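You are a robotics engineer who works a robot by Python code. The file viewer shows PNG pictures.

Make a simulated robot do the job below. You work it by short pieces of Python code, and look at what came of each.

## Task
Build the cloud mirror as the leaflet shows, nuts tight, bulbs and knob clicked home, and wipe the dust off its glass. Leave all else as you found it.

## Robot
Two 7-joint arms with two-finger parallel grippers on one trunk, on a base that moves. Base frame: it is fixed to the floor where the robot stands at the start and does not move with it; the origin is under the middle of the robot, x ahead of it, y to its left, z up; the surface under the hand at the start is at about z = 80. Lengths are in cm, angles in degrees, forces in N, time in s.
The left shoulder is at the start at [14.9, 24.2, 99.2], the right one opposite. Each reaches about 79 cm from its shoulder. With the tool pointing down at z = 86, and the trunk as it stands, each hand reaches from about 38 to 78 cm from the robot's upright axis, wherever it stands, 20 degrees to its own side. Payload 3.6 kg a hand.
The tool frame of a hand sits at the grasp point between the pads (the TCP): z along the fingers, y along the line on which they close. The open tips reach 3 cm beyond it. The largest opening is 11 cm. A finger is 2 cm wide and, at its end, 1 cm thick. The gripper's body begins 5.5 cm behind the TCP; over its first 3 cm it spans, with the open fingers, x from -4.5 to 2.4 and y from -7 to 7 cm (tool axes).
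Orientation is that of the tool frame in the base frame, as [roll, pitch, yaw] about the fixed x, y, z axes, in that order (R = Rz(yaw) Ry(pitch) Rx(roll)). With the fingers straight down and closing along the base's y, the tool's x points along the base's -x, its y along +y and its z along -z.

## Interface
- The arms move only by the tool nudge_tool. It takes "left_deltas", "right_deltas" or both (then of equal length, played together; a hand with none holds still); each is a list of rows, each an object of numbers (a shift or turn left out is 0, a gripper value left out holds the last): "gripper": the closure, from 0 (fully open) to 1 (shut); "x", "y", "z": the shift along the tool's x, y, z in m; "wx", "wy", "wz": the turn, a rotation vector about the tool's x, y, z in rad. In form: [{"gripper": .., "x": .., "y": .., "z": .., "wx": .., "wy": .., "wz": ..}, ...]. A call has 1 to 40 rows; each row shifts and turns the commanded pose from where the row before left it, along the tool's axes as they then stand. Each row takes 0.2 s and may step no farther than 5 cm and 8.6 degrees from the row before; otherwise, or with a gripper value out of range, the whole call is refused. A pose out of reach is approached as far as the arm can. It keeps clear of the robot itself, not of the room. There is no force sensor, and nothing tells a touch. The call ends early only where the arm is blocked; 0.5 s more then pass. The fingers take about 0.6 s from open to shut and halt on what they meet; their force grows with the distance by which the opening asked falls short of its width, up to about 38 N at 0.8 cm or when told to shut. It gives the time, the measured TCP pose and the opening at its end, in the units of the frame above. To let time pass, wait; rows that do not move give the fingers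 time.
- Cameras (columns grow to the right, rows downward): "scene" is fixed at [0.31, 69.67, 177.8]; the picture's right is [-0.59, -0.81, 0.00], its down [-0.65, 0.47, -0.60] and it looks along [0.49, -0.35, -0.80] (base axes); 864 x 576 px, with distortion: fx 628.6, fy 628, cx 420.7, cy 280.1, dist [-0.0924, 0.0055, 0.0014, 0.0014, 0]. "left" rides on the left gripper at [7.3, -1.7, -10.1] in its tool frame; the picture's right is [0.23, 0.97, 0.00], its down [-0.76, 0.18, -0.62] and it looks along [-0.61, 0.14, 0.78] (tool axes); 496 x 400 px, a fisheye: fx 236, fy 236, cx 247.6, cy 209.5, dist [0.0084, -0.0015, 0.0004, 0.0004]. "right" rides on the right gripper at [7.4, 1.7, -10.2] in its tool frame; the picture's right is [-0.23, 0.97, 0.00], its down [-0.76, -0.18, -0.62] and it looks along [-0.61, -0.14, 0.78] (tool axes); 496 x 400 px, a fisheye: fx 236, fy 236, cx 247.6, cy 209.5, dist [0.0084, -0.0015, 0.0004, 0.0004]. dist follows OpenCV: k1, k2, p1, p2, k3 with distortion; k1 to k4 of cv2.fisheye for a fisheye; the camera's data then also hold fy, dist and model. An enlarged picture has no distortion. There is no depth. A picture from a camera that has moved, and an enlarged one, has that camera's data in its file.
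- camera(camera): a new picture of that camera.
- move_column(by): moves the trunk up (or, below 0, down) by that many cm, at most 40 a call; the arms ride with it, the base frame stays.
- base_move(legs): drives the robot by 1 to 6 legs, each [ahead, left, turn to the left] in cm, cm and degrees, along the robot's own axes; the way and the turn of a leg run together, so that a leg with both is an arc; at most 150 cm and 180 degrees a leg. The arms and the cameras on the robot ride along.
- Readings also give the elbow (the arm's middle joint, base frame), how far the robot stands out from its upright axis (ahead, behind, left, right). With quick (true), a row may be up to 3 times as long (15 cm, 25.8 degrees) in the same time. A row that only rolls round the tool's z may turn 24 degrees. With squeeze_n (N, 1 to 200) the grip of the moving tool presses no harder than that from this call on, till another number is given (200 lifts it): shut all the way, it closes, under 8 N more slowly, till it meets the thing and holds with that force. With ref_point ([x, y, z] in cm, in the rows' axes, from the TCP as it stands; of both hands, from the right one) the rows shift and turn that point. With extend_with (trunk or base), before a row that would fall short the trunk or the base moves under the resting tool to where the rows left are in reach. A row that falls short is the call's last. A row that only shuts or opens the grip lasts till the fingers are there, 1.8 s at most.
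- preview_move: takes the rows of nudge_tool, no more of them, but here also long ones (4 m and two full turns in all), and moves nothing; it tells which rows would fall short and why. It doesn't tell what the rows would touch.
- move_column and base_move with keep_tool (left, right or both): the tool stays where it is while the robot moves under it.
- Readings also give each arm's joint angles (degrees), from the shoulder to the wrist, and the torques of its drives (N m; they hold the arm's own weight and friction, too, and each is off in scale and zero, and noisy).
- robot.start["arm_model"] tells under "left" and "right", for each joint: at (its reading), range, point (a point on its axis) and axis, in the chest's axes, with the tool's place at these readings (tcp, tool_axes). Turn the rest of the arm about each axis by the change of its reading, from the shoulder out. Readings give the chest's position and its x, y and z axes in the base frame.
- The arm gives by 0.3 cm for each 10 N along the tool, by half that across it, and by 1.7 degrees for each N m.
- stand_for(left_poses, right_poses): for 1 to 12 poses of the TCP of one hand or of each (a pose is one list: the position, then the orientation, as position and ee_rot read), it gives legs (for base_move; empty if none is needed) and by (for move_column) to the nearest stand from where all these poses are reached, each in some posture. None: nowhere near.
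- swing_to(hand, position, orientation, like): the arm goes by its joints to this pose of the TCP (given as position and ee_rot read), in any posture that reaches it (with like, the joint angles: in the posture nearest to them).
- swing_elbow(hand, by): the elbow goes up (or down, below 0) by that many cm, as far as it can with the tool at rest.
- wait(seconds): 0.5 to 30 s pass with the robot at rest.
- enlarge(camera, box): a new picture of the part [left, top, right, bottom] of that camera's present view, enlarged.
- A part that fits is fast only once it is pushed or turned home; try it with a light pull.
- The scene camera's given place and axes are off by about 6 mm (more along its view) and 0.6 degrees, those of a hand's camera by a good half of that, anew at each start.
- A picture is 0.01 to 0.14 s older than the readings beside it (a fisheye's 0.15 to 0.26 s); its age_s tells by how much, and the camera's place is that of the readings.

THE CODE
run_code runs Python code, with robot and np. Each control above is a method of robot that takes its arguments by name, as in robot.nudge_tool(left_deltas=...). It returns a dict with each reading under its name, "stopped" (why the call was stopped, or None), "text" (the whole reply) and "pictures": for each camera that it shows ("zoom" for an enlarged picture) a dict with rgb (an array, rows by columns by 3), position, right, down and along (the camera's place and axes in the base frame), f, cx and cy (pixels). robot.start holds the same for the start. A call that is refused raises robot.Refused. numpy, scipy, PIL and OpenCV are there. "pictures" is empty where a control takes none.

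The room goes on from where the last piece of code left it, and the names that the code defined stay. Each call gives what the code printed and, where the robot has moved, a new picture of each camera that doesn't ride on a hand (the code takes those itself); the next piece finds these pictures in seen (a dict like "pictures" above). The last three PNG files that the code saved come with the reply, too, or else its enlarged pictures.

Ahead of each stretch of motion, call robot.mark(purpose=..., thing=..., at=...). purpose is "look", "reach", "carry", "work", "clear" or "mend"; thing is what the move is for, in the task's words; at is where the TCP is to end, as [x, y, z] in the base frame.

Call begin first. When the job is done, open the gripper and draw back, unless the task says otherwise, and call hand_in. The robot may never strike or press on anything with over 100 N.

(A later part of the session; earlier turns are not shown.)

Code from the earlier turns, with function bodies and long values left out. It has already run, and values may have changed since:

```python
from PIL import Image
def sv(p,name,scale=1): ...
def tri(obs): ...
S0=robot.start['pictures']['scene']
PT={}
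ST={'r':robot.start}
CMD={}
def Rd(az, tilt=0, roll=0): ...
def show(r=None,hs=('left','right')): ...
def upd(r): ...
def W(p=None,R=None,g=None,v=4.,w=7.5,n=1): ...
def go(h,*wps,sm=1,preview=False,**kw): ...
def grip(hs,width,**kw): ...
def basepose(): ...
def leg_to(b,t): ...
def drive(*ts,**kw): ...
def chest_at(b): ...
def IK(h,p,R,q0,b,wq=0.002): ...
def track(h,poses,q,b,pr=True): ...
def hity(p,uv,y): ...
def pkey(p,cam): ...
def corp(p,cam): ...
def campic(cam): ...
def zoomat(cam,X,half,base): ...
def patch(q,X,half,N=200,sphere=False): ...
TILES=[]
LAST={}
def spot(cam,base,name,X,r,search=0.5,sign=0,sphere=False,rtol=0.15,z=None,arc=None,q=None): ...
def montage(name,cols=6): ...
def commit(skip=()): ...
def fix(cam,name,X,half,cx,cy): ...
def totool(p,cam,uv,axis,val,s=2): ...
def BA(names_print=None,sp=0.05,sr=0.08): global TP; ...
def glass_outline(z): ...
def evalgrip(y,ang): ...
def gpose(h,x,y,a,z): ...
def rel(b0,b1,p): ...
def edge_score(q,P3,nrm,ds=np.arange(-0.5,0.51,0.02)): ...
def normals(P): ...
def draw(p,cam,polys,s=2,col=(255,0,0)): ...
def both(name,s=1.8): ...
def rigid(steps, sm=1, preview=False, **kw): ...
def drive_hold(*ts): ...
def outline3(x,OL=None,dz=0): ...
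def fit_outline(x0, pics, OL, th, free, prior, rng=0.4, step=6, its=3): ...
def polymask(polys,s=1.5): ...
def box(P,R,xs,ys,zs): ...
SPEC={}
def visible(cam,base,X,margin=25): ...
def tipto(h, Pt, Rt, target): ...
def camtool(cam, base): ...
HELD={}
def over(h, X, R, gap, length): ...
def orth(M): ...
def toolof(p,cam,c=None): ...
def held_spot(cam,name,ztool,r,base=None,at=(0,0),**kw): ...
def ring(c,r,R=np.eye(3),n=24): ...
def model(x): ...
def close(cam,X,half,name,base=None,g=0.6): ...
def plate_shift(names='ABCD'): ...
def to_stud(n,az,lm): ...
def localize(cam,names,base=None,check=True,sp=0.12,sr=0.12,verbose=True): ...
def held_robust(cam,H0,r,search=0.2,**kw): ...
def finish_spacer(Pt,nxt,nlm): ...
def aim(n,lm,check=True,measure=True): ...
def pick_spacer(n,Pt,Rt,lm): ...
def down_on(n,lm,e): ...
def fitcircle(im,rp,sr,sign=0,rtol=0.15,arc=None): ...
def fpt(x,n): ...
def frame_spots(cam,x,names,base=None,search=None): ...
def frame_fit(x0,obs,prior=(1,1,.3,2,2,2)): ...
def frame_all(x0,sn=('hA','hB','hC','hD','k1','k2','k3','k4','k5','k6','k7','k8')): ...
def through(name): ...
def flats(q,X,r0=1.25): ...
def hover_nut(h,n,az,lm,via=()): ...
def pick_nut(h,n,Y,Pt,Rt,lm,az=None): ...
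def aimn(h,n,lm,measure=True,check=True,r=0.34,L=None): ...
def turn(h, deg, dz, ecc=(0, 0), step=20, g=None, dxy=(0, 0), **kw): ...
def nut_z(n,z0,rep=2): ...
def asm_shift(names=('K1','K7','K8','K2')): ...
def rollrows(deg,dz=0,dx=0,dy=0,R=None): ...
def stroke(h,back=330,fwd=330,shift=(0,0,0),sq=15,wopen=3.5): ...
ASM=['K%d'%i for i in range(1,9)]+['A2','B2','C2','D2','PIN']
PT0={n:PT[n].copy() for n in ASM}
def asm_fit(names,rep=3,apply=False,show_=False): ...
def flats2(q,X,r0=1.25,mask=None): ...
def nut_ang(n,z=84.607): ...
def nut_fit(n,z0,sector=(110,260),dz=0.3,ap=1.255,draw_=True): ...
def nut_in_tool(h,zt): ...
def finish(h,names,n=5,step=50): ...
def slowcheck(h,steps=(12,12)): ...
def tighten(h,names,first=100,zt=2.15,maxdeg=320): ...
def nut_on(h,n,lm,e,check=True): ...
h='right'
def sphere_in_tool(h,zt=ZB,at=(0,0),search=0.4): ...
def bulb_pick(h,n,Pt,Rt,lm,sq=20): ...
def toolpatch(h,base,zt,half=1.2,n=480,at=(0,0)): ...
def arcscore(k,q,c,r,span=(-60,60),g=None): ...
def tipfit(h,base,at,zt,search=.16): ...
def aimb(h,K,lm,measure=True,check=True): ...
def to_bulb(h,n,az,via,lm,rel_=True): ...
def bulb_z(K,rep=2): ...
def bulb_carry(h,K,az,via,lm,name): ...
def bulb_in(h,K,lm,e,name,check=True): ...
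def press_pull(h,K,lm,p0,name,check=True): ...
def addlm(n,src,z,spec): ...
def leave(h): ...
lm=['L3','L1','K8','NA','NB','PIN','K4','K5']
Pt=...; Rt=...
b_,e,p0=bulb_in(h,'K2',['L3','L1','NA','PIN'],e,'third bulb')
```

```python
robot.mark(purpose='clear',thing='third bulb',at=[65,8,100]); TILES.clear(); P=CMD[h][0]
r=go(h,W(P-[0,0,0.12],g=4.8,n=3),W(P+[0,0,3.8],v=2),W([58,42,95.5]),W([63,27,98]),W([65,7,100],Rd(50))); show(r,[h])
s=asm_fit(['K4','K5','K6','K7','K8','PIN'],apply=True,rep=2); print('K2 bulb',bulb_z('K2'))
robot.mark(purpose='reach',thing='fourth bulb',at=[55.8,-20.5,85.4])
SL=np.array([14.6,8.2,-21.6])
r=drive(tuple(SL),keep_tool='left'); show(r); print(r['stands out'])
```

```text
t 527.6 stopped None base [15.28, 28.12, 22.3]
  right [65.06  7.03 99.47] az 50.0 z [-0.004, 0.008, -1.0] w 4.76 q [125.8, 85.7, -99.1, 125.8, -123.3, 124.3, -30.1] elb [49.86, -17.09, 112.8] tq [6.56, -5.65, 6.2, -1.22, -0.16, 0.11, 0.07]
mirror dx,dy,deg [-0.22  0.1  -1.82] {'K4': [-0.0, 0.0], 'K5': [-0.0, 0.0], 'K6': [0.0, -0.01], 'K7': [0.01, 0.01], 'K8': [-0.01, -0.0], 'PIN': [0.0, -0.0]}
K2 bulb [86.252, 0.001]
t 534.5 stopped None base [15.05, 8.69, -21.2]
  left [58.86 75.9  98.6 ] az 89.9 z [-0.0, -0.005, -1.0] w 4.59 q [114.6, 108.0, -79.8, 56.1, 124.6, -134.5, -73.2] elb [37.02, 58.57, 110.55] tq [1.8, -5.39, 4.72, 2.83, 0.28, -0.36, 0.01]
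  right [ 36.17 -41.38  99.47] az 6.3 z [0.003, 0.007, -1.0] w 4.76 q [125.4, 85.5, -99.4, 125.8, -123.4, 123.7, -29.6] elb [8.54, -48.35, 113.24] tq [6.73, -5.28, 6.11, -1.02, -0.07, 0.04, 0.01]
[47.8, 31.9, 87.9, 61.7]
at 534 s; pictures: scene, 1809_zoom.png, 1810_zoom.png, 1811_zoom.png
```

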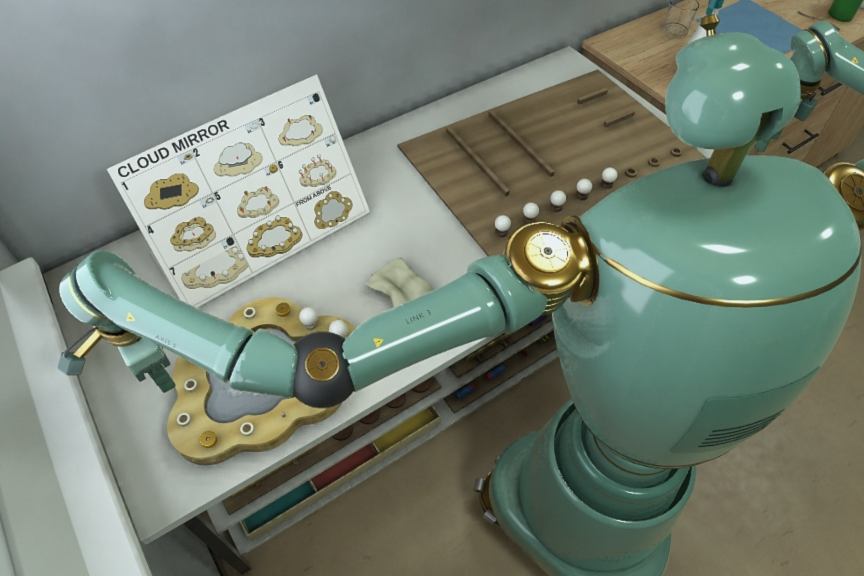

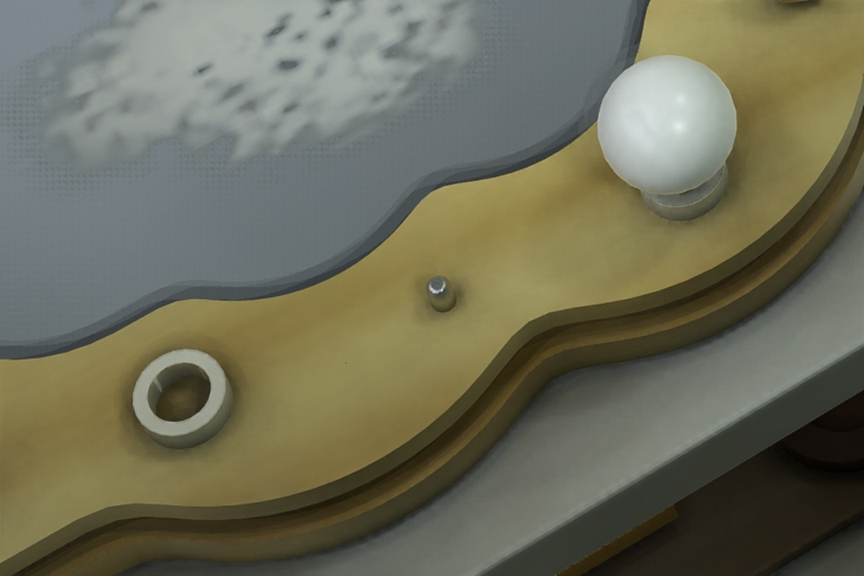

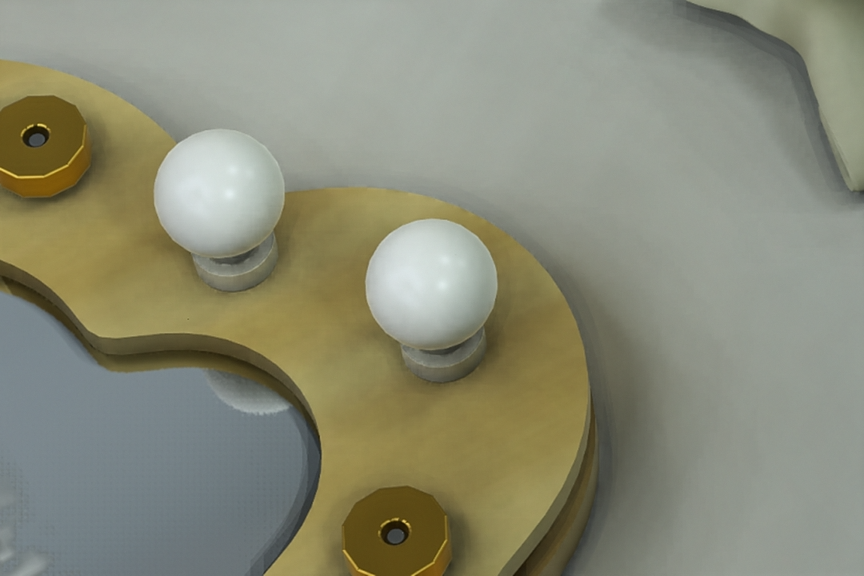

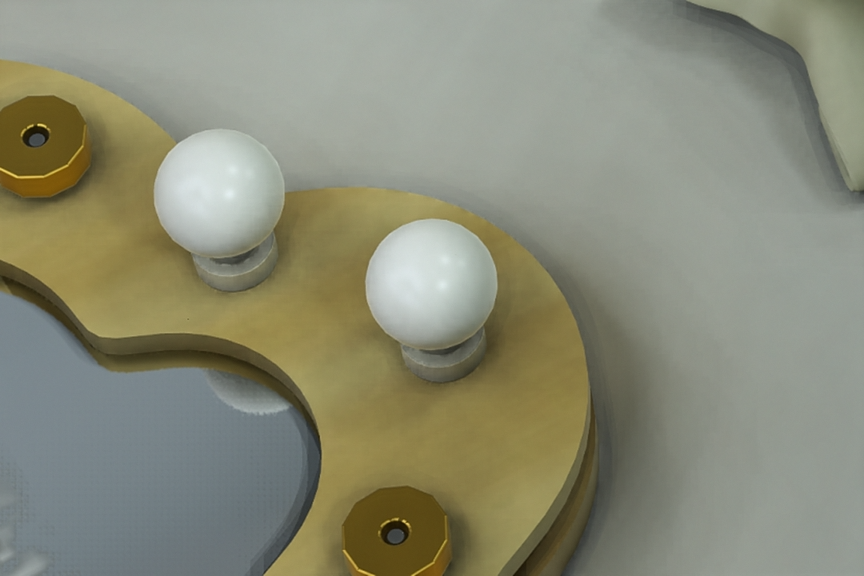

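```python
h='left'; TILES.clear(); AZ=150
q=track(h,[([62,58,96],Rd(105)),([63,40,94.5],Rd(120)),([63.5,27,94.5],Rd(130)),([60.5,8,94.5],Rd(142)),(PT['b5']+[0,0,9],Rd(AZ)),(PT['b5']+[0,0,1.8],Rd(AZ)),([60.5,8,94.5],Rd(AZ)),([63.5,27,94.5],Rd(AZ)),([62,50,94.5],Rd(AZ)),(PT['K7']+[0,0,10],Rd(AZ)),(PT['K7']+[0,0,4],Rd(AZ))],np.array(ST['r']['left_joint angles']),basepose())
b_,Pt,Rt=to_bulb(h,'b5',AZ,[W([62,58,96],Rd(105),g=4.8),W([63,40,94.5],Rd(120)),W([63.5,27,94.5],Rd(130)),W([60.5,8,94.5],Rd(142))],['b2','b3','b4','b5'])
montage('a.png',7); sv(b_,'b.png',1.5)
```

```text
left [62. 58. 96.] az105 err 0.00 [ 103.  115.  -84.  101.  132. -120.  -27.] elb [ 33.  59. 112.] j5 [ 43.  60. 113.]
left [63.  40.  94.5] az120 err 0.00 [  98.  102.  -82.  124.  130. -113.   21.] elb [ 40.  58. 112.] j5 [ 49.  53. 113.]
left [63.5 27.  94.5] az130 err 0.00 [ 101.   81.  -84.  129.  131. -115.   57.] elb [ 51.  53. 111.] j5 [ 57.  45. 112.]
left [60.5  8.  94.5] az142 err 0.00 [ 108.   44.  -92.  122.  129. -109.   96.] elb [ 62.  37. 114.] j5 [ 64.  27. 114.]
left [ 55.79 -20.49  92.59] az150 err 0.00 [ 105.  -11.  -93.   67.  127. -106.  102.] elb [ 57.   8. 113.] j5 [ 59.  -1. 112.]
left [ 55.79 -20.49  85.39] az150 err 0.00 [  97.  -11.  -96.   65.  118. -100.   99.] elb [ 57.   8. 108.] j5 [ 58.  -1. 107.]
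left [60.5  8.  94.5] az150 err 0.00 [ 111.   44.  -95.  122.  129. -106.  102.] elb [ 62.  37. 115.] j5 [ 63.  27. 114.]
left [63.5 27.  94.5] az150 err 0.00 [ 110.   81.  -94.  129.  130. -113.   76.] elb [ 51.  53. 112.] j5 [ 57.  45. 113.]
left [62.  50.  94.5] az150 err 0.00 [ 116.  113.  -94.  115.  131. -123.   36.] elb [ 35.  59. 109.] j5 [ 44.  58. 110.]
left [57.01 76.97 94.11] az150 err 0.00 [ 124.  112.  -90.   57.  118. -127.  -20.] elb [ 35.  58. 108.] j5 [ 41.  66. 109.]
left [57.01 76.97 88.11] az150 err 0.00 [ 129.  114. -104.   57.  113. -114.  -27.] elb [ 35.  58. 106.] j5 [ 41.  66. 106.]
t 542.0 stopped None base [15.05, 8.69, -21.2]
  left [ 55.92 -20.45  89.39] az 149.8 z [-0.004, -0.004, -1.0] w 4.77 q [98.6, -10.5, -90.7, 66.8, 120.7, -107.1, 102.5] elb [57.4, 8.48, 109.4] tq [17.29, -1.99, 6.2, 1.66, 0.44, -0.37, 0.06]
left true TCP [ 55.91 -20.5   89.39] reading-true [0.01 0.05 0.  ] cmd-true [-0.13  0.02  0.  ] z [-0.0, -0.002, -1.0] {'b2': 0.02, 'b3': 0.01, 'b4': 0.01, 'b5': 0.01}
at 542 s; pictures: scene, a.png, b.png
```

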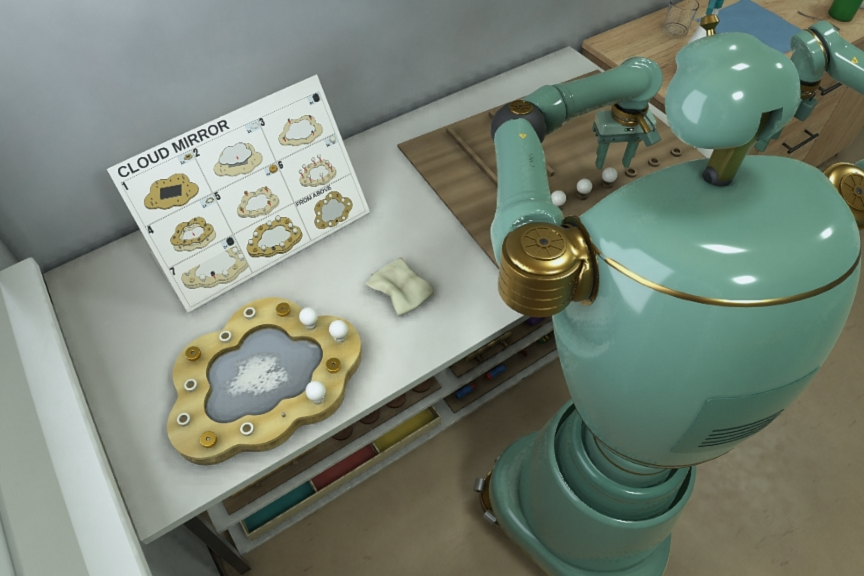

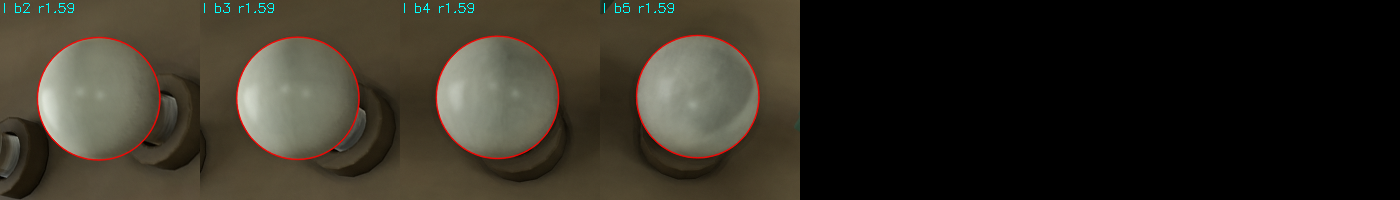

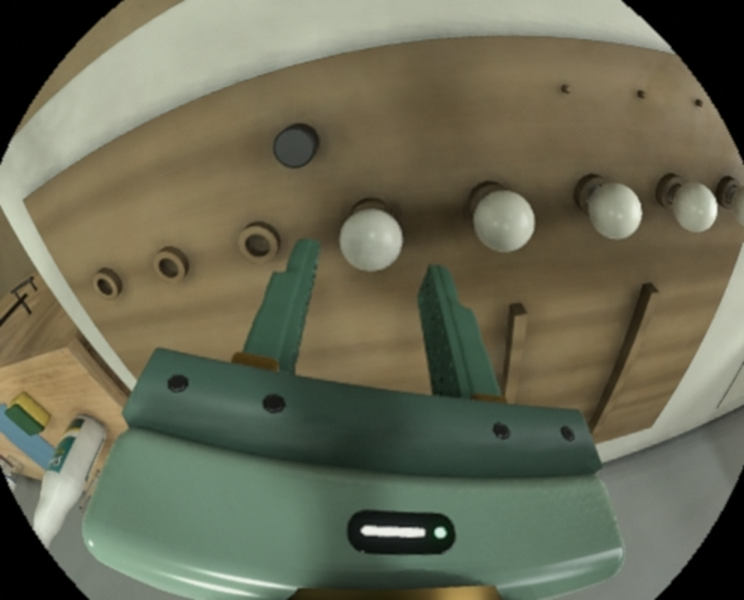

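```python
TILES.clear()
for i in (6,7):
    X=np.r_[PT['b%d'%i][:2],81.45]
    for it in range(2):
        ob=[]
        for cam,base in (('scene',S0),(h,b_)):
            spot(cam,base,'H',X,0.85,rtol=.15,search=.35); o=LAST.pop((cam,'H')); ob.append((corp(o[0],cam),o[3]))
        X,res=tri(ob)
    print(i,X,res,PT['b%d'%i])
montage('a.png',4); close(h,PT['kn'],2,'c.png',b_)
TILES.clear(); s=asm_fit(['K4','K5','K6','K7','K8','PIN'],apply=True,rep=2)
b_=bulb_pick(h,'b5',Pt,Rt,['b2','b3','b4'])
lm=['K6','K8','ND','NC','PIN','L1','K5']
VIA=[W([60.5,8,94.5]),W([63.5,27,94.5]),W([62,50,94.5])]
if 2.8<ST['r'][h+'_grip_width']<3.15:
    TILES.clear(); b_,e,Pt,Rt=bulb_carry(h,'K7',AZ,VIA,lm,'fourth bulb')
montage('d.png',7); sv(b_,'b.png',1.5)
```

```text
6 [ 55.02 -27.42  81.5 ] [0.01, 0.01] [ 55.02 -27.44  83.59]
7 [ 54.31 -34.48  81.39] [0.01, 0.01] [ 54.26 -34.41  83.59]
mirror dx,dy,deg [-0.22  0.1  -1.82] {'K4': [0.0, -0.0], 'K5': [-0.0, 0.0], 'K6': [0.0, -0.0], 'K7': [0.01, 0.0], 'K8': [-0.02, 0.0], 'PIN': [0.01, -0.0]}
left true TCP [ 55.74 -20.42  85.49] reading-true [-0.   -0.19 -0.03] cmd-true [-0.08 -0.05 -0.1 ] z [-0.0, -0.001, -1.0] {'b3': 0.01, 'b4': 0.01}
before closing: by place [-0.07 -0.03  1.9 ] seen [-0.05 -0.04  1.9 ]
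left true TCP [ 55.71 -20.39  85.39] reading-true [-0.02 -0.06  0.01] cmd-true [-0.05 -0.08 -0.  ] z [-0.003, -0.0, -1.0] {'b3': 0.02, 'b4': 0.01}
w 2.99 held [-0.1  -0.01  1.8 ] by place [-0.12 -0.04  1.8 ]
t 553.5 stopped None base [15.05, 8.69, -21.2]
  left [56.79 77.01 90.16] az 150.1 z [-0.0, -0.0, -1.0] w 2.99 q [119.0, 113.0, -98.2, 57.3, 117.9, -113.2, -26.9] elb [34.66, 58.49, 108.5] tq [1.41, -6.53, 4.74, 1.94, 0.31, -0.21, -0.01]
left true TCP [56.87 77.11 90.24] reading-true [-0.08 -0.1  -0.08] cmd-true [ 0.06 -0.07  0.07] z [0.002, 0.002, -1.0] {'K6': 0.01, 'K8': 0.01, 'ND': 0.03, 'PIN': 0.02, 'K7': 0.0}
globe [-0.11 -0.01  1.8 ] tip [-0.1 -0.   4.6] to go [ 0.04 -0.09 -1.53]
at 553 s; pictures: scene, c.png, d.png, b.png
```

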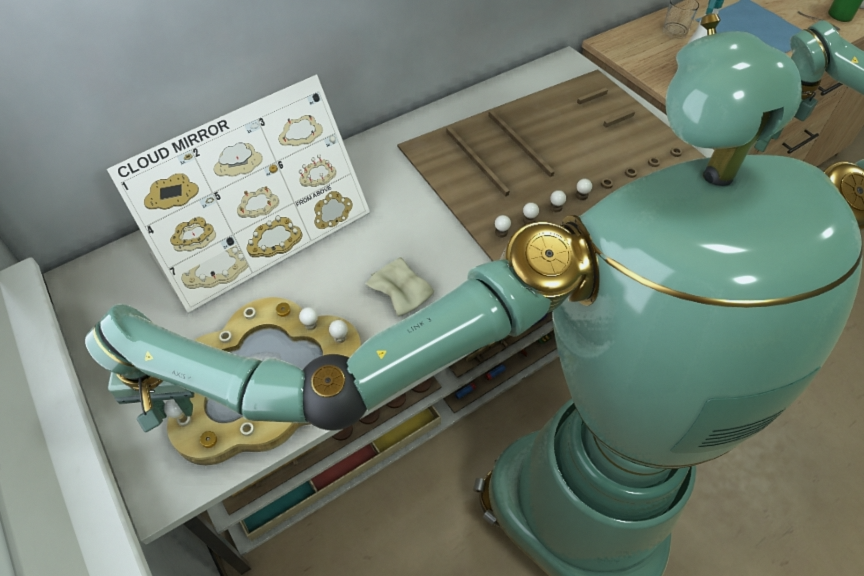

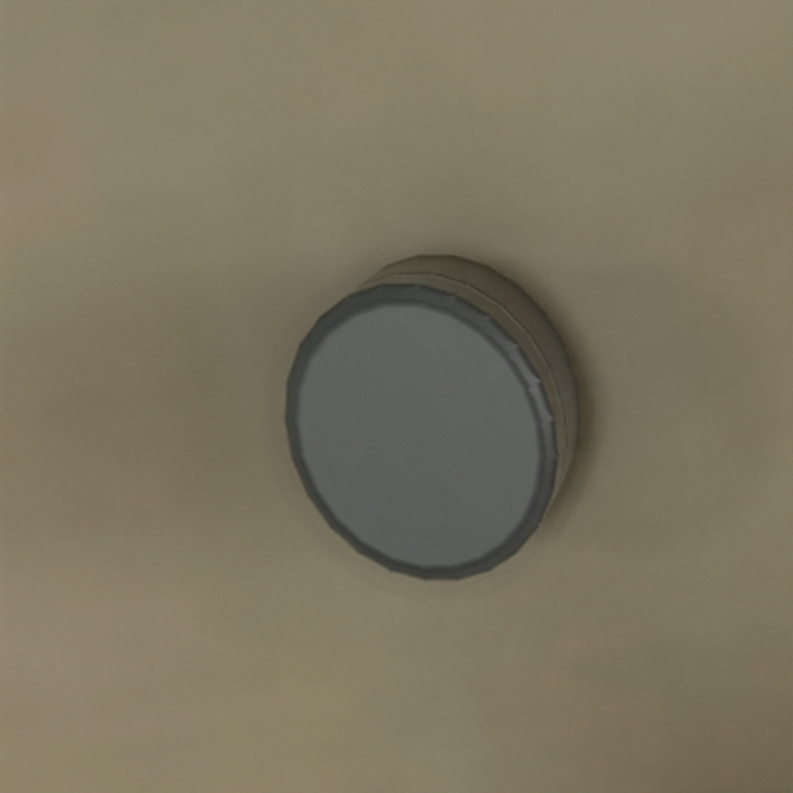

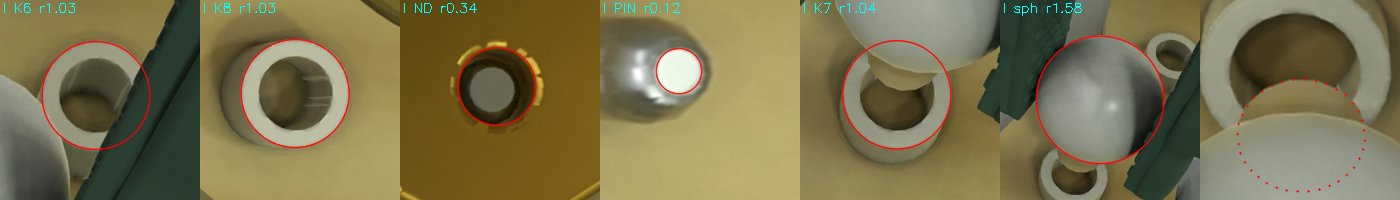

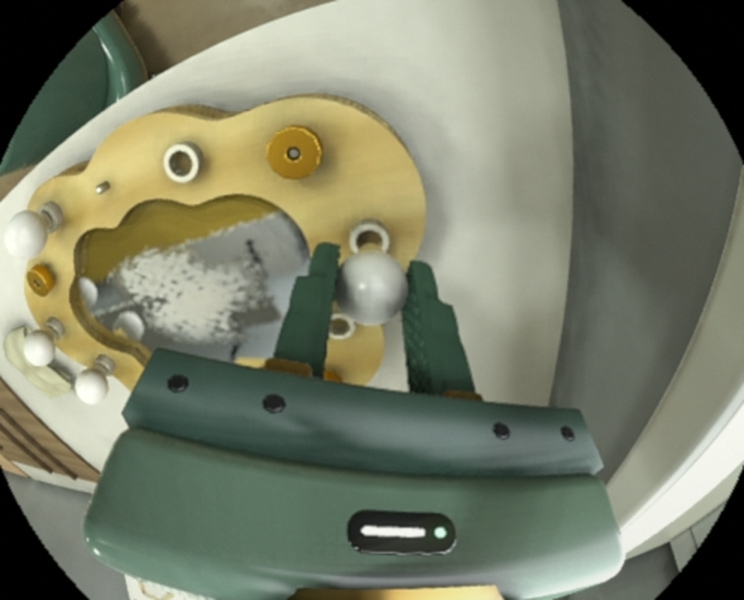

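```python
TILES.clear()
b_,e,p0=bulb_in(h,'K7',['K8','ND','PIN','L3'],e,'fourth bulb',check=False); TILES.clear()
close(h,PT['K7'],1.5,'b.png',b_)
```

```text
left true TCP [56.98 77.08 89.11] reading-true [-0.06 -0.12 -0.04] cmd-true [-0.01 -0.13 -0.  ] z [0.001, 0.001, -1.0] {'K8': 0.02, 'ND': 0.01, 'PIN': 0.01, 'L3': 0.02}
globe [-0.12 -0.01  1.8 ] tip [-0.1 -0.   4.6] to go [-0.06 -0.06 -0.4 ]
left true TCP [56.94 77.06 88.34] reading-true [ 0.07 -0.07  0.04] cmd-true [-0.03 -0.16  0.02] z [-0.0, 0.001, -1.0] {'K8': 0.01, 'ND': 0.01, 'PIN': 0.02, 'L3': 0.01}
globe [-0.11 -0.01  1.8 ] tip [-0.1 -0.   4.6] to go [-0.02 -0.04  0.37]
left true TCP [56.9  77.06 88.12] reading-true [ 0.03 -0.09  0.1 ] cmd-true [ 0.02 -0.15 -0.84] z [0.006, 0.007, -1.0] {'K8': 0.01, 'ND': 0.01, 'PIN': 0.02, 'L3': 0.01}
globe [-0.12 -0.    1.8 ] tip [-0.1 -0.   4.6] to go [-0.01 -0.06  0.59]
not home
at 558 s; pictures: scene, b.png
```

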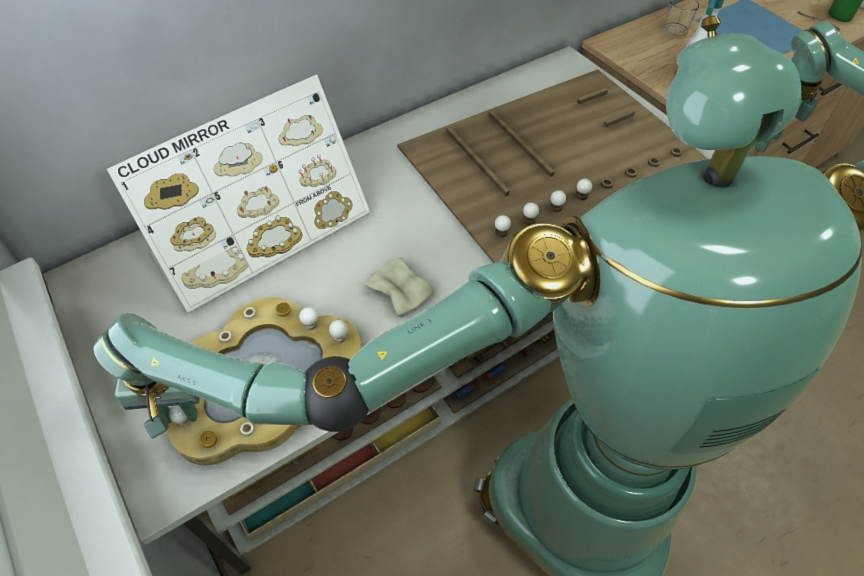

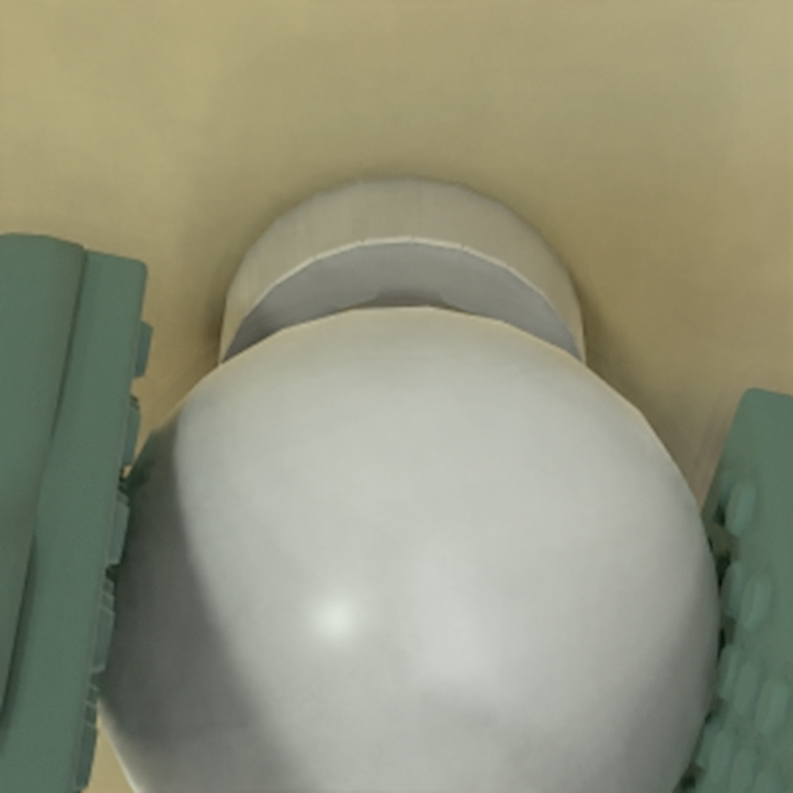

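```python
TILES.clear(); print(bulb_z('K7')); show(ST['r'],[h]); montage('a.png',2)
close('scene',PT['L7'],2.5,'b.png',S0)
```

```text
[86.211, 0.019]
t 557.9 stopped None base [15.05, 8.7, -21.2]
  left [56.93 76.97 88.22] az 150.1 z [0.005, 0.005, -1.0] w 2.99 q [120.7, 113.2, -102.7, 56.9, 116.5, -108.5, -29.3] elb [34.62, 58.21, 107.71] tq [1.3, -5.14, -0.55, 2.61, 1.65, 0.16, -0.04]
at 558 s; pictures: a.png, b.png
```

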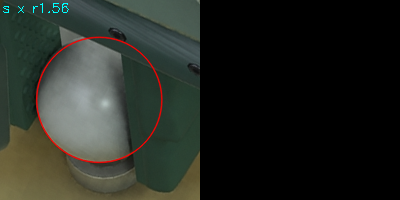

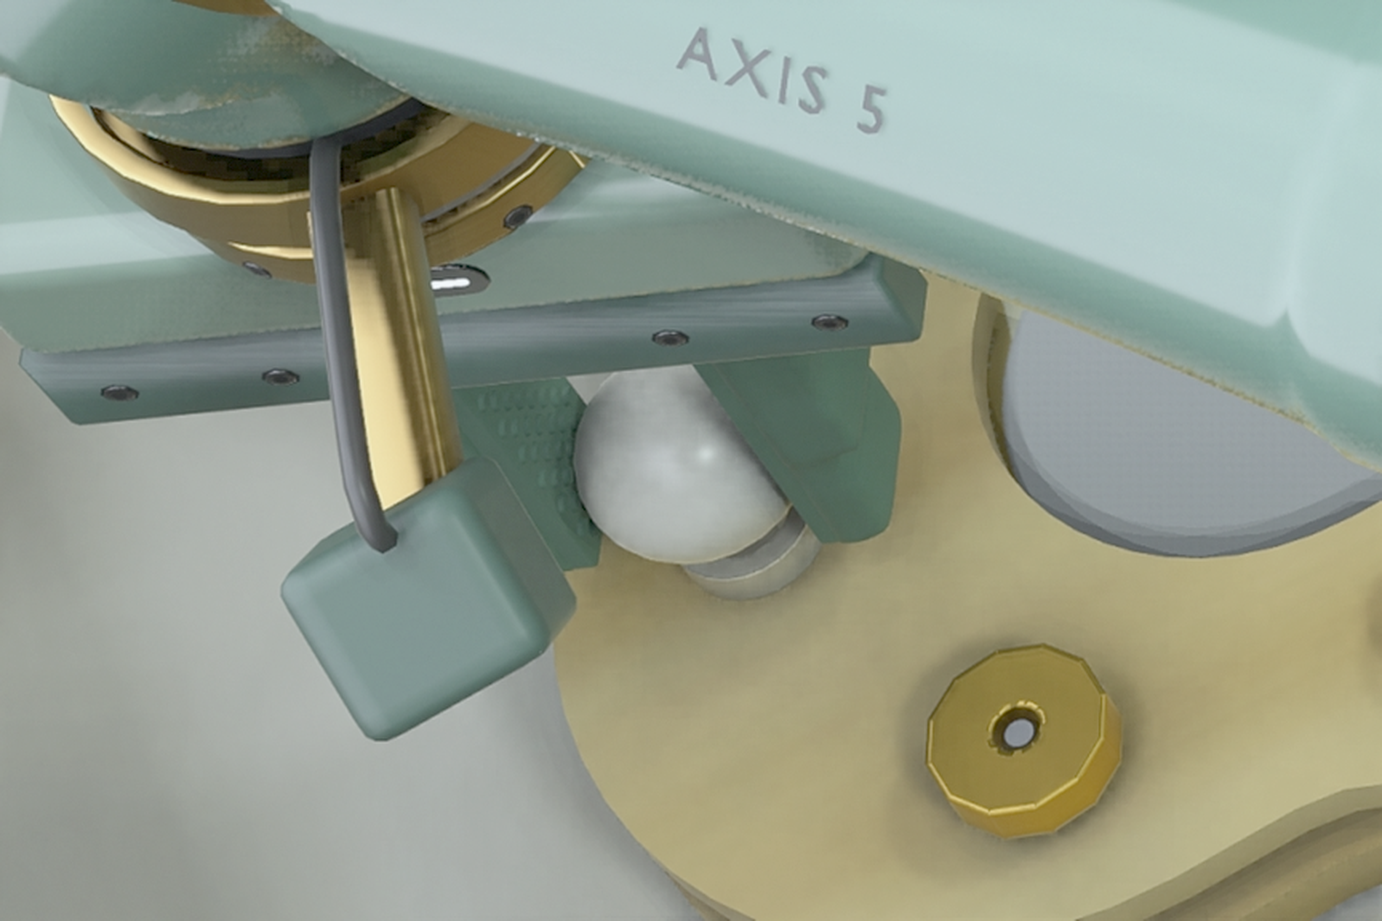

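```python
def gap_rim(h,K,base):
    # distance along the tool's x between the socket's near rim and the globe's outline, on the rim's plane
    P,R=toolof(base,h); im=toolpatch(h,base,(R.T@(PT[K]-P))[2],half=1.6,n=320,at=(R.T@(PT[K]-P))[:2]); return im
def pull(h,K,lm,p0,depth,check=True):
    z0=ST['r'][h+'_position'][2]; tq0=ST['r'][h+'_joint torques']; a=gap_rim(h,K,b_)
    r=go(h,W(p0-[0,0,depth-0.38],v=0.4),W(n=1))
    b2,e,Pt,Rt=aimb(h,K,lm,measure=False,check=check); print('PULL: depth',round(e[2],2),'was',round(depth,2),'reading rose',round(r[h+'_position'][2]-z0,2),'tq',r[h+'_joint torques'],'pressing',tq0)
    Image.fromarray(np.hstack([a,gap_rim(h,K,b2)])).resize((1280,640)).save('b.png'); return b2,e
b_,e=pull(h,'K7',['K8','ND','PIN','L3'],p0,0.59,check=False); TILES.clear()
```

```text
left true TCP [56.9  77.09 88.16] reading-true [ 0.18 -0.17  0.17] cmd-true [ 0.01 -0.19  0.36] z [0.005, 0.004, -1.0] {'K8': 0.01, 'ND': 0.01, 'PIN': 0.02, 'L3': 0.01}
globe [-0.12 -0.    1.8 ] tip [-0.1 -0.   4.6] to go [-0.01 -0.09  0.55]
PULL: depth 0.55 was 0.59 reading rose 0.11 tq [1.44, -7.6, 6.24, 1.64, 0.47, -0.5, -0.03] pressing [1.3, -5.14, -0.55, 2.61, 1.65, 0.16, -0.04]
at 559 s; pictures: scene, b.png
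```

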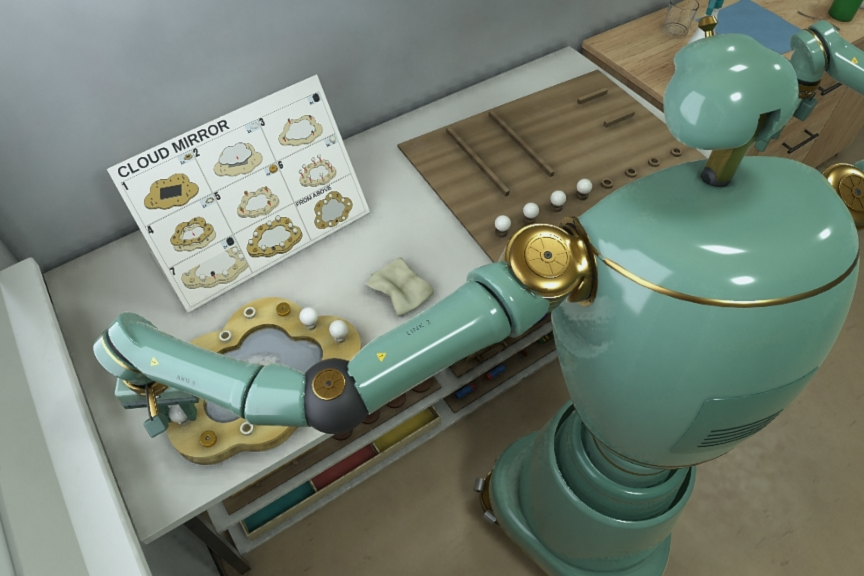

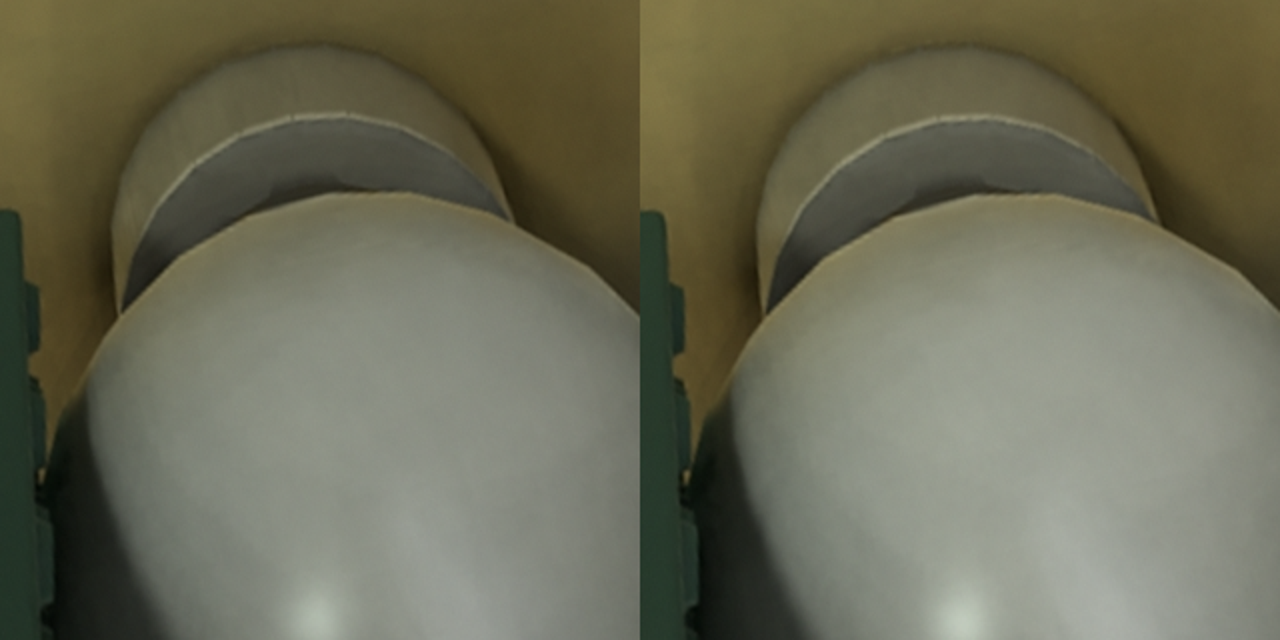

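```python
def press_pull(h,K,lm,p0,name,check=True):
    global b_
    robot.mark(purpose='work',thing=name+', press home and pull lightly',at=[float(v) for v in (p0-[0,0,0.7]).round(1)])
    r=go(h,W(p0-[0,0,1.45],v=0.3),W(n=1))
    b_,e,Pt,Rt=aimb(h,K,lm,measure=False,check=check)
    if e[2]<0.53: print('not home'); return b_,e,p0
    b2,e=pull(h,K,lm,p0,e[2],check); return b2,e,p0
def leave(h): 
    P=CMD[h][0]; return [W(P-[0,0,0.1],g=4.8,n=3),W(P+[0,0,3.8],v=2)]
def next_bulb(prevK,n,K,lmt,lm,name,back,via):
    global b_,e,Pt,Rt
    robot.mark(purpose='clear',thing='bulb',at=[float(v) for v in (CMD[h][0]+[0,0,4]).round(1)]); TILES.clear()
    b_,Pt,Rt=to_bulb(h,n,AZ,leave(h)+back,lmt+[n])
    asm_fit(FREE,apply=True,rep=2); print(prevK,'bulb',bulb_z(prevK))
    b_=bulb_pick(h,n,Pt,Rt,lmt)
    if 2.8<ST['r'][h+'_grip_width']<3.15: b_,e,Pt,Rt=bulb_carry(h,K,AZ,via,lm,name)
    montage('a.png',7); sv(b_,'b.png',1.5)
FREE=['K4','K5','K6','K8','PIN','NA']
next_bulb('K7','b4','K6',['b1','b2','b3'],['L7','K8','ND','NC','PIN','L1','K5'],'fifth bulb',[W([58,70,94.5]),W([62,50,94.5]),W([63.5,27,94.5]),W([60.5,8,94.5])],[W([60.5,8,94.5]),W([63.5,27,94.5]),W([63,50,94.5])])
```

```text
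t 567.1 stopped None base [15.05, 8.69, -21.2]
  left [ 56.62 -13.42  89.34] az 150.1 z [-0.004, 0.0, -1.0] w 4.8 q [99.0, 3.7, -91.1, 87.3, 120.8, -107.2, 109.2] elb [61.29, 15.16, 109.45] tq [16.43, -1.05, 6.83, 1.36, 0.3, -0.25, -0.01]
left true TCP [ 56.65 -13.47  89.52] reading-true [-0.03  0.05 -0.18] cmd-true [-0.11 -0.07 -0.14] z [-0.001, -0.0, -1.0] {'b1': 0.02, 'b2': 0.01, 'b3': 0.01, 'b4': 0.02}
mirror dx,dy,deg [-0.21  0.11 -1.92] {'K4': [0.0, 0.0], 'K5': [-0.0, 0.0], 'K6': [0.01, -0.0], 'K8': [-0.02, 0.0], 'PIN': [0.01, -0.0], 'NA': [-0.0, -0.0]}
K7 bulb [86.281, 0.003]
left true TCP [ 56.59 -13.54  85.32] reading-true [-0.06 -0.08  0.04] cmd-true [-0.15 -0.06 -0.08] z [0.001, -0.002, -1.0] {'b2': 0.0, 'b3': 0.01}
before closing: by place [ 0.05 -0.02  1.75] seen [ 0.04 -0.02  1.75]
left true TCP [ 56.57 -13.58  85.18] reading-true [-0.05 -0.05  0.03] cmd-true [-0.13 -0.02  0.06] z [-0.003, 0.001, -1.0] {'b2': 0.01, 'b3': 0.01}
w 3.0 held [0.12 0.   1.6 ] by place [0.04 0.03 1.6 ]
t 577.9 stopped None base [15.05, 8.7, -21.2]
  left [62.19 73.35 90.17] az 150.1 z [-0.002, 0.001, -1.0] w 3.0 q [111.3, 107.2, -98.7, 60.0, 122.1, -107.2, -21.5] elb [37.57, 58.17, 109.85] tq [2.62, -3.54, 5.3, 0.89, 0.42, -0.22, -0.02]
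left true TCP [62.29 73.46 90.08] reading-true [-0.1  -0.11  0.09] cmd-true [-0.03 -0.11  0.03] z [0.003, 0.002, -1.0] {'L7': 0.02, 'K8': 0.01, 'NC': 0.0, 'PIN': 0.01, 'K6': 0.03}
globe [ 0.04 -0.01  1.6 ] tip [ 0.06 -0.01  4.4 ] to go [-0.09 -0.08 -1.57]
at 578 s; pictures: scene, a.png, b.png
```

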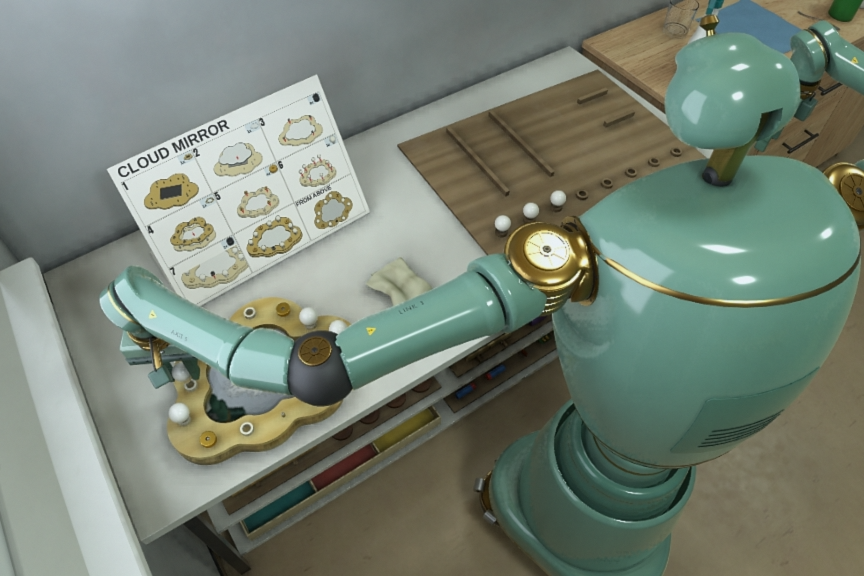

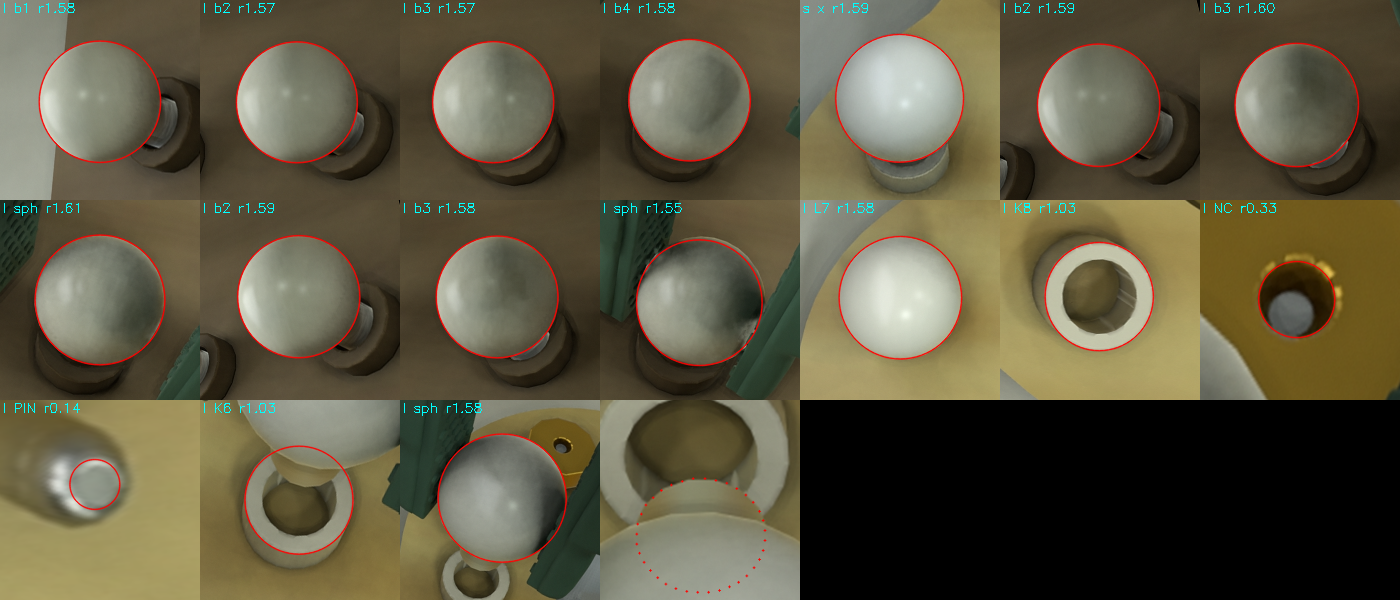

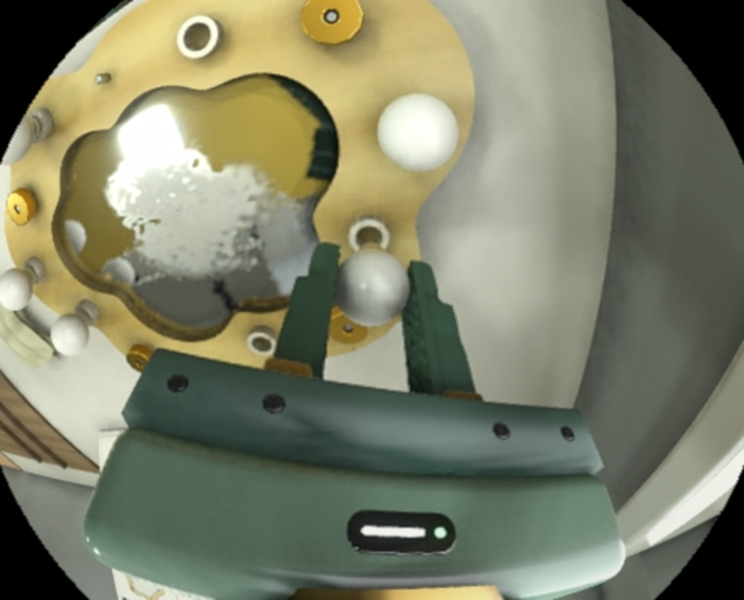

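```python
def held_tri(h,b_,Pt,Rt):
    X=Pt+Rt@HELD[h]; ob=[]
    for cam,base in (('scene',S0),(h,b_)):
        spot(cam,base,'x',X,1.59,sphere=True,search=.3,rtol=.015); o=LAST.pop((cam,'x')); ob.append((corp(o[0],cam),o[3]))
    Y,res=tri(ob); return Rt.T@(Y-Pt),res
TILES.clear(); H,res=held_tri(h,b_,Pt,Rt); print(H,res); montage('a.png',2)
lm=['L7','K8','PIN','L3','K5']
if max(res)<0.04 and 1.55<H[2]<1.85: HELD[h]=H
else: HELD[h]=np.array([0.0,-0.01,1.68])
b_,e,Pt,Rt=aimb(h,'K6',lm+['K6'],check=False)
b_,e,p0=bulb_in(h,'K6',['L7','K8','PIN','L3'],e,'fifth bulb',check=False); TILES.clear()
```

```text
[-0.02 -0.    1.74] [0.03, 0.03]
left true TCP [62.29 73.47 90.09] reading-true [-0.1  -0.12  0.08] cmd-true [-0.03 -0.12  0.02] z [0.003, 0.002, -1.0] {'L7': 0.02, 'K8': 0.01, 'PIN': 0.02, 'L3': 0.01, 'K5': 0.01, 'K6': 0.02}
globe [-0.05  0.01  1.74] tip [-0.01  0.01  4.54] to go [-0.16 -0.07 -1.44]
left true TCP [62.16 73.39 88.91] reading-true [ 0.14 -0.   -0.06] cmd-true [-0.05 -0.1   0.09] z [0.003, 0.001, -1.0] {'L7': 0.01, 'K8': 0.01, 'PIN': 0.01, 'L3': 0.02}
globe [-0.05  0.01  1.74] tip [-0.01  0.01  4.54] to go [-0.04  0.01 -0.26]
left true TCP [62.15 73.43 88.26] reading-true [ 0.06 -0.09  0.02] cmd-true [-0.07 -0.12  0.13] z [0.001, -0.002, -1.0] {'L7': 0.01, 'K8': 0.01, 'PIN': 0.01, 'L3': 0.01}
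globe [-0.05  0.02  1.74] tip [-0.01  0.01  4.54] to go [-0.02 -0.01  0.39]
left true TCP [62.16 73.4  87.85] reading-true [ 0.06 -0.15  0.02] cmd-true [-0.08 -0.1  -0.52] z [0.005, 0.001, -1.0] {'L7': 0.0, 'K8': 0.01, 'PIN': 0.02, 'L3': 0.01}
globe [-0.05  0.01  1.74] tip [-0.01  0.01  4.54] to go [-0.04  0.01  0.8 ]
left true TCP [62.18 73.37 88.22] reading-true [-0.06 -0.09  0.16] cmd-true [-0.1  -0.07  0.13] z [0.003, -0.0, -1.0] {'L7': 0.01, 'K8': 0.01, 'PIN': 0.02, 'L3': 0.02}
globe [-0.05  0.01  1.74] tip [-0.01  0.01  4.54] to go [-0.06  0.04  0.43]
PULL: depth 0.43 was 0.8 reading rose 0.51 tq [2.99, -4.75, 5.62, 1.55, 0.39, -0.23, 0.07] pressing [0.87, -2.79, 0.98, 1.61, 0.55, -0.5, 0.04]
at 584 s; pictures: scene, a.png, b.png
```

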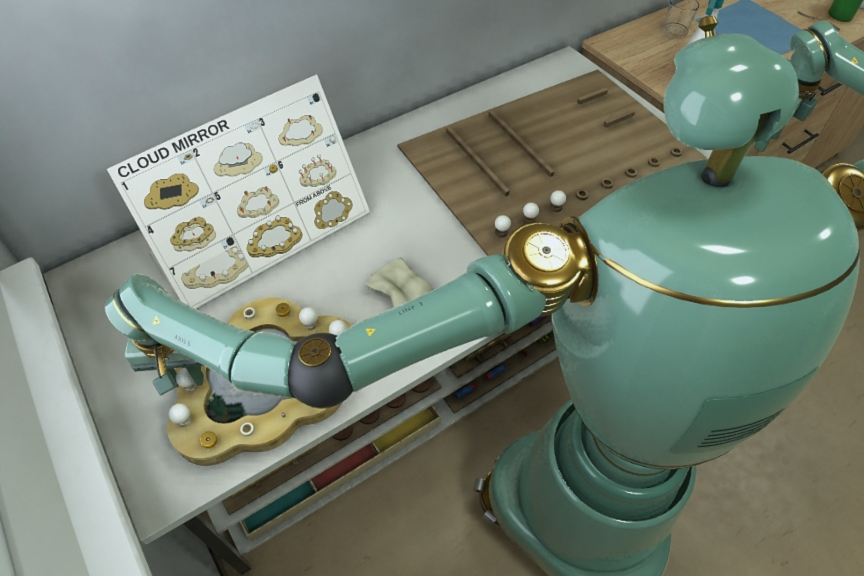

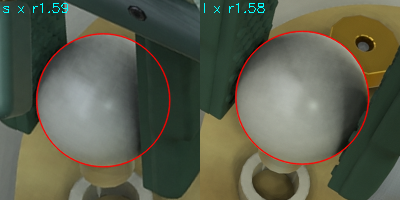

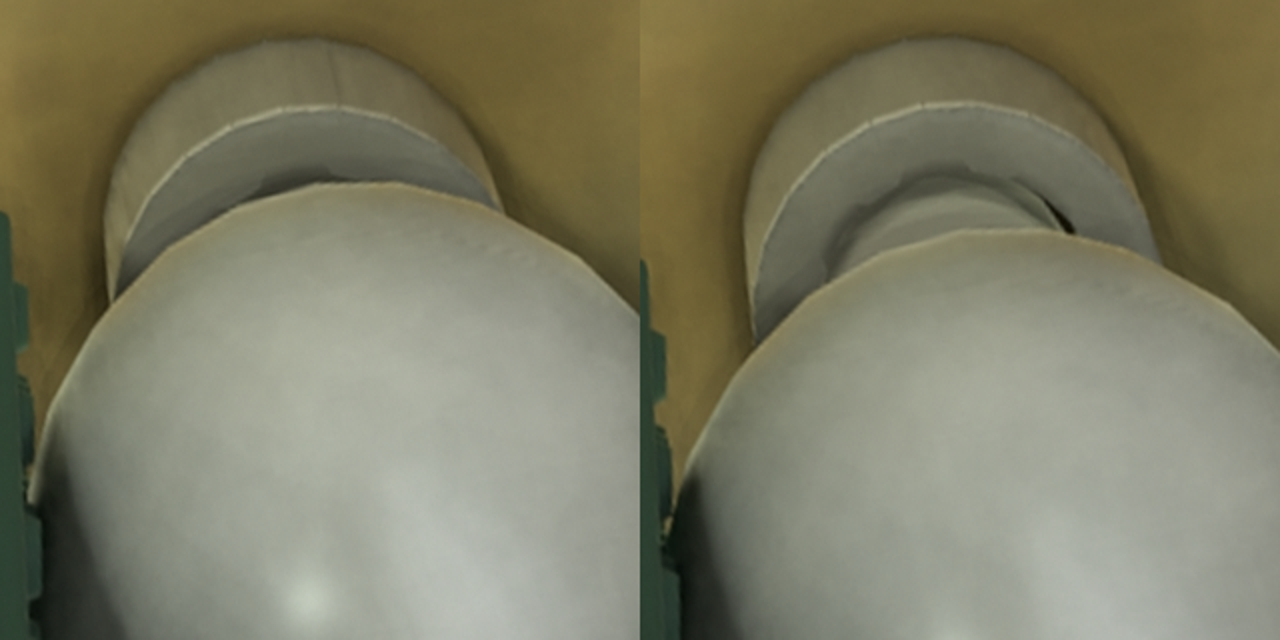

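```python
robot.mark(purpose='mend',thing='fifth bulb, press home again',at=[float(v) for v in (p0-[0,0,0.75]).round(1)])
lm=['L7','K8','PIN','L3']
r=go(h,W(p0+[0,0,0.45],v=0.4)); TILES.clear()
b_,e,Pt,Rt=aimb(h,'K6',lm,measure=True,check=False); montage('a.png',7)
def repress(h,K,lm,e,name,over_=1.0,depth=0.72):
    global b_
    p0=CMD[h][0]+e*[.8,.8,1]
    r=go(h,W(p0-[0,0,0.35],v=0.25))
    b_,e,Pt,Rt=aimb(h,K,lm,measure=False,check=False)
    if e[2]<0.2: print('not entered'); return b_,e,p0
    p0=CMD[h][0]+[0,0,e[2]]
    r=go(h,W(p0-[0,0,depth+over_],v=0.3),W(n=2))
    b_,e,Pt,Rt=aimb(h,K,lm,measure=False,check=False)
    b2,e=pull(h,K,lm,p0,e[2],False); return b2,e,p0
if np.hypot(*e[:2])<0.13: b_,e,p0=repress(h,'K6',lm,e,'fifth bulb',depth=0.78)
TILES.clear()
```

```text
left true TCP [62.22 73.42 89.02] reading-true [-0.15 -0.21  0.19] cmd-true [-0.14 -0.12  0.21] z [0.002, 0.003, -1.0] {'L7': 0.01, 'K8': 0.03, 'PIN': 0.03, 'L3': 0.04}
globe [-0.05  0.01  1.74] tip [-0.   -0.    4.54] to go [-0.08 -0.02 -0.37]
left true TCP [62.13 73.39 88.32] reading-true [ 0.03 -0.03  0.08] cmd-true [-0.11 -0.1   0.18] z [0.002, -0.001, -1.0] {'L7': 0.01, 'K8': 0.01, 'PIN': 0.03, 'L3': 0.03}
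globe [-0.05  0.01  1.74] tip [-0.   -0.    4.54] to go [0.01 0.03 0.32]
left true TCP [62.15 73.39 87.83] reading-true [-0.01  0.01  0.02] cmd-true [-0.14 -0.1  -0.78] z [0.01, 0.01, -1.0] {'L7': 0.01, 'K8': 0.02, 'PIN': 0.03, 'L3': 0.03}
globe [-0.08  0.03  1.74] tip [-0.   -0.    4.54] to go [-0.05 -0.02  0.82]
left true TCP [62.16 73.38 88.22] reading-true [-0.06 -0.04  0.06] cmd-true [-0.15 -0.09  0.17] z [0.002, 0.002, -1.0] {'L7': 0.01, 'K8': 0.02, 'PIN': 0.03, 'L3': 0.03}
globe [-0.08  0.02  1.74] tip [-0.   -0.    4.54] to go [-0.02  0.03  0.42]
PULL: depth 0.42 was 0.82 reading rose 0.43 tq [2.47, -4.19, 5.24, 1.01, 0.51, -0.32, 0.02] pressing [0.71, -3.12, -0.4, 2.59, 1.55, -0.41, 0.04]
at 590 s; pictures: scene, a.png, b.png
```

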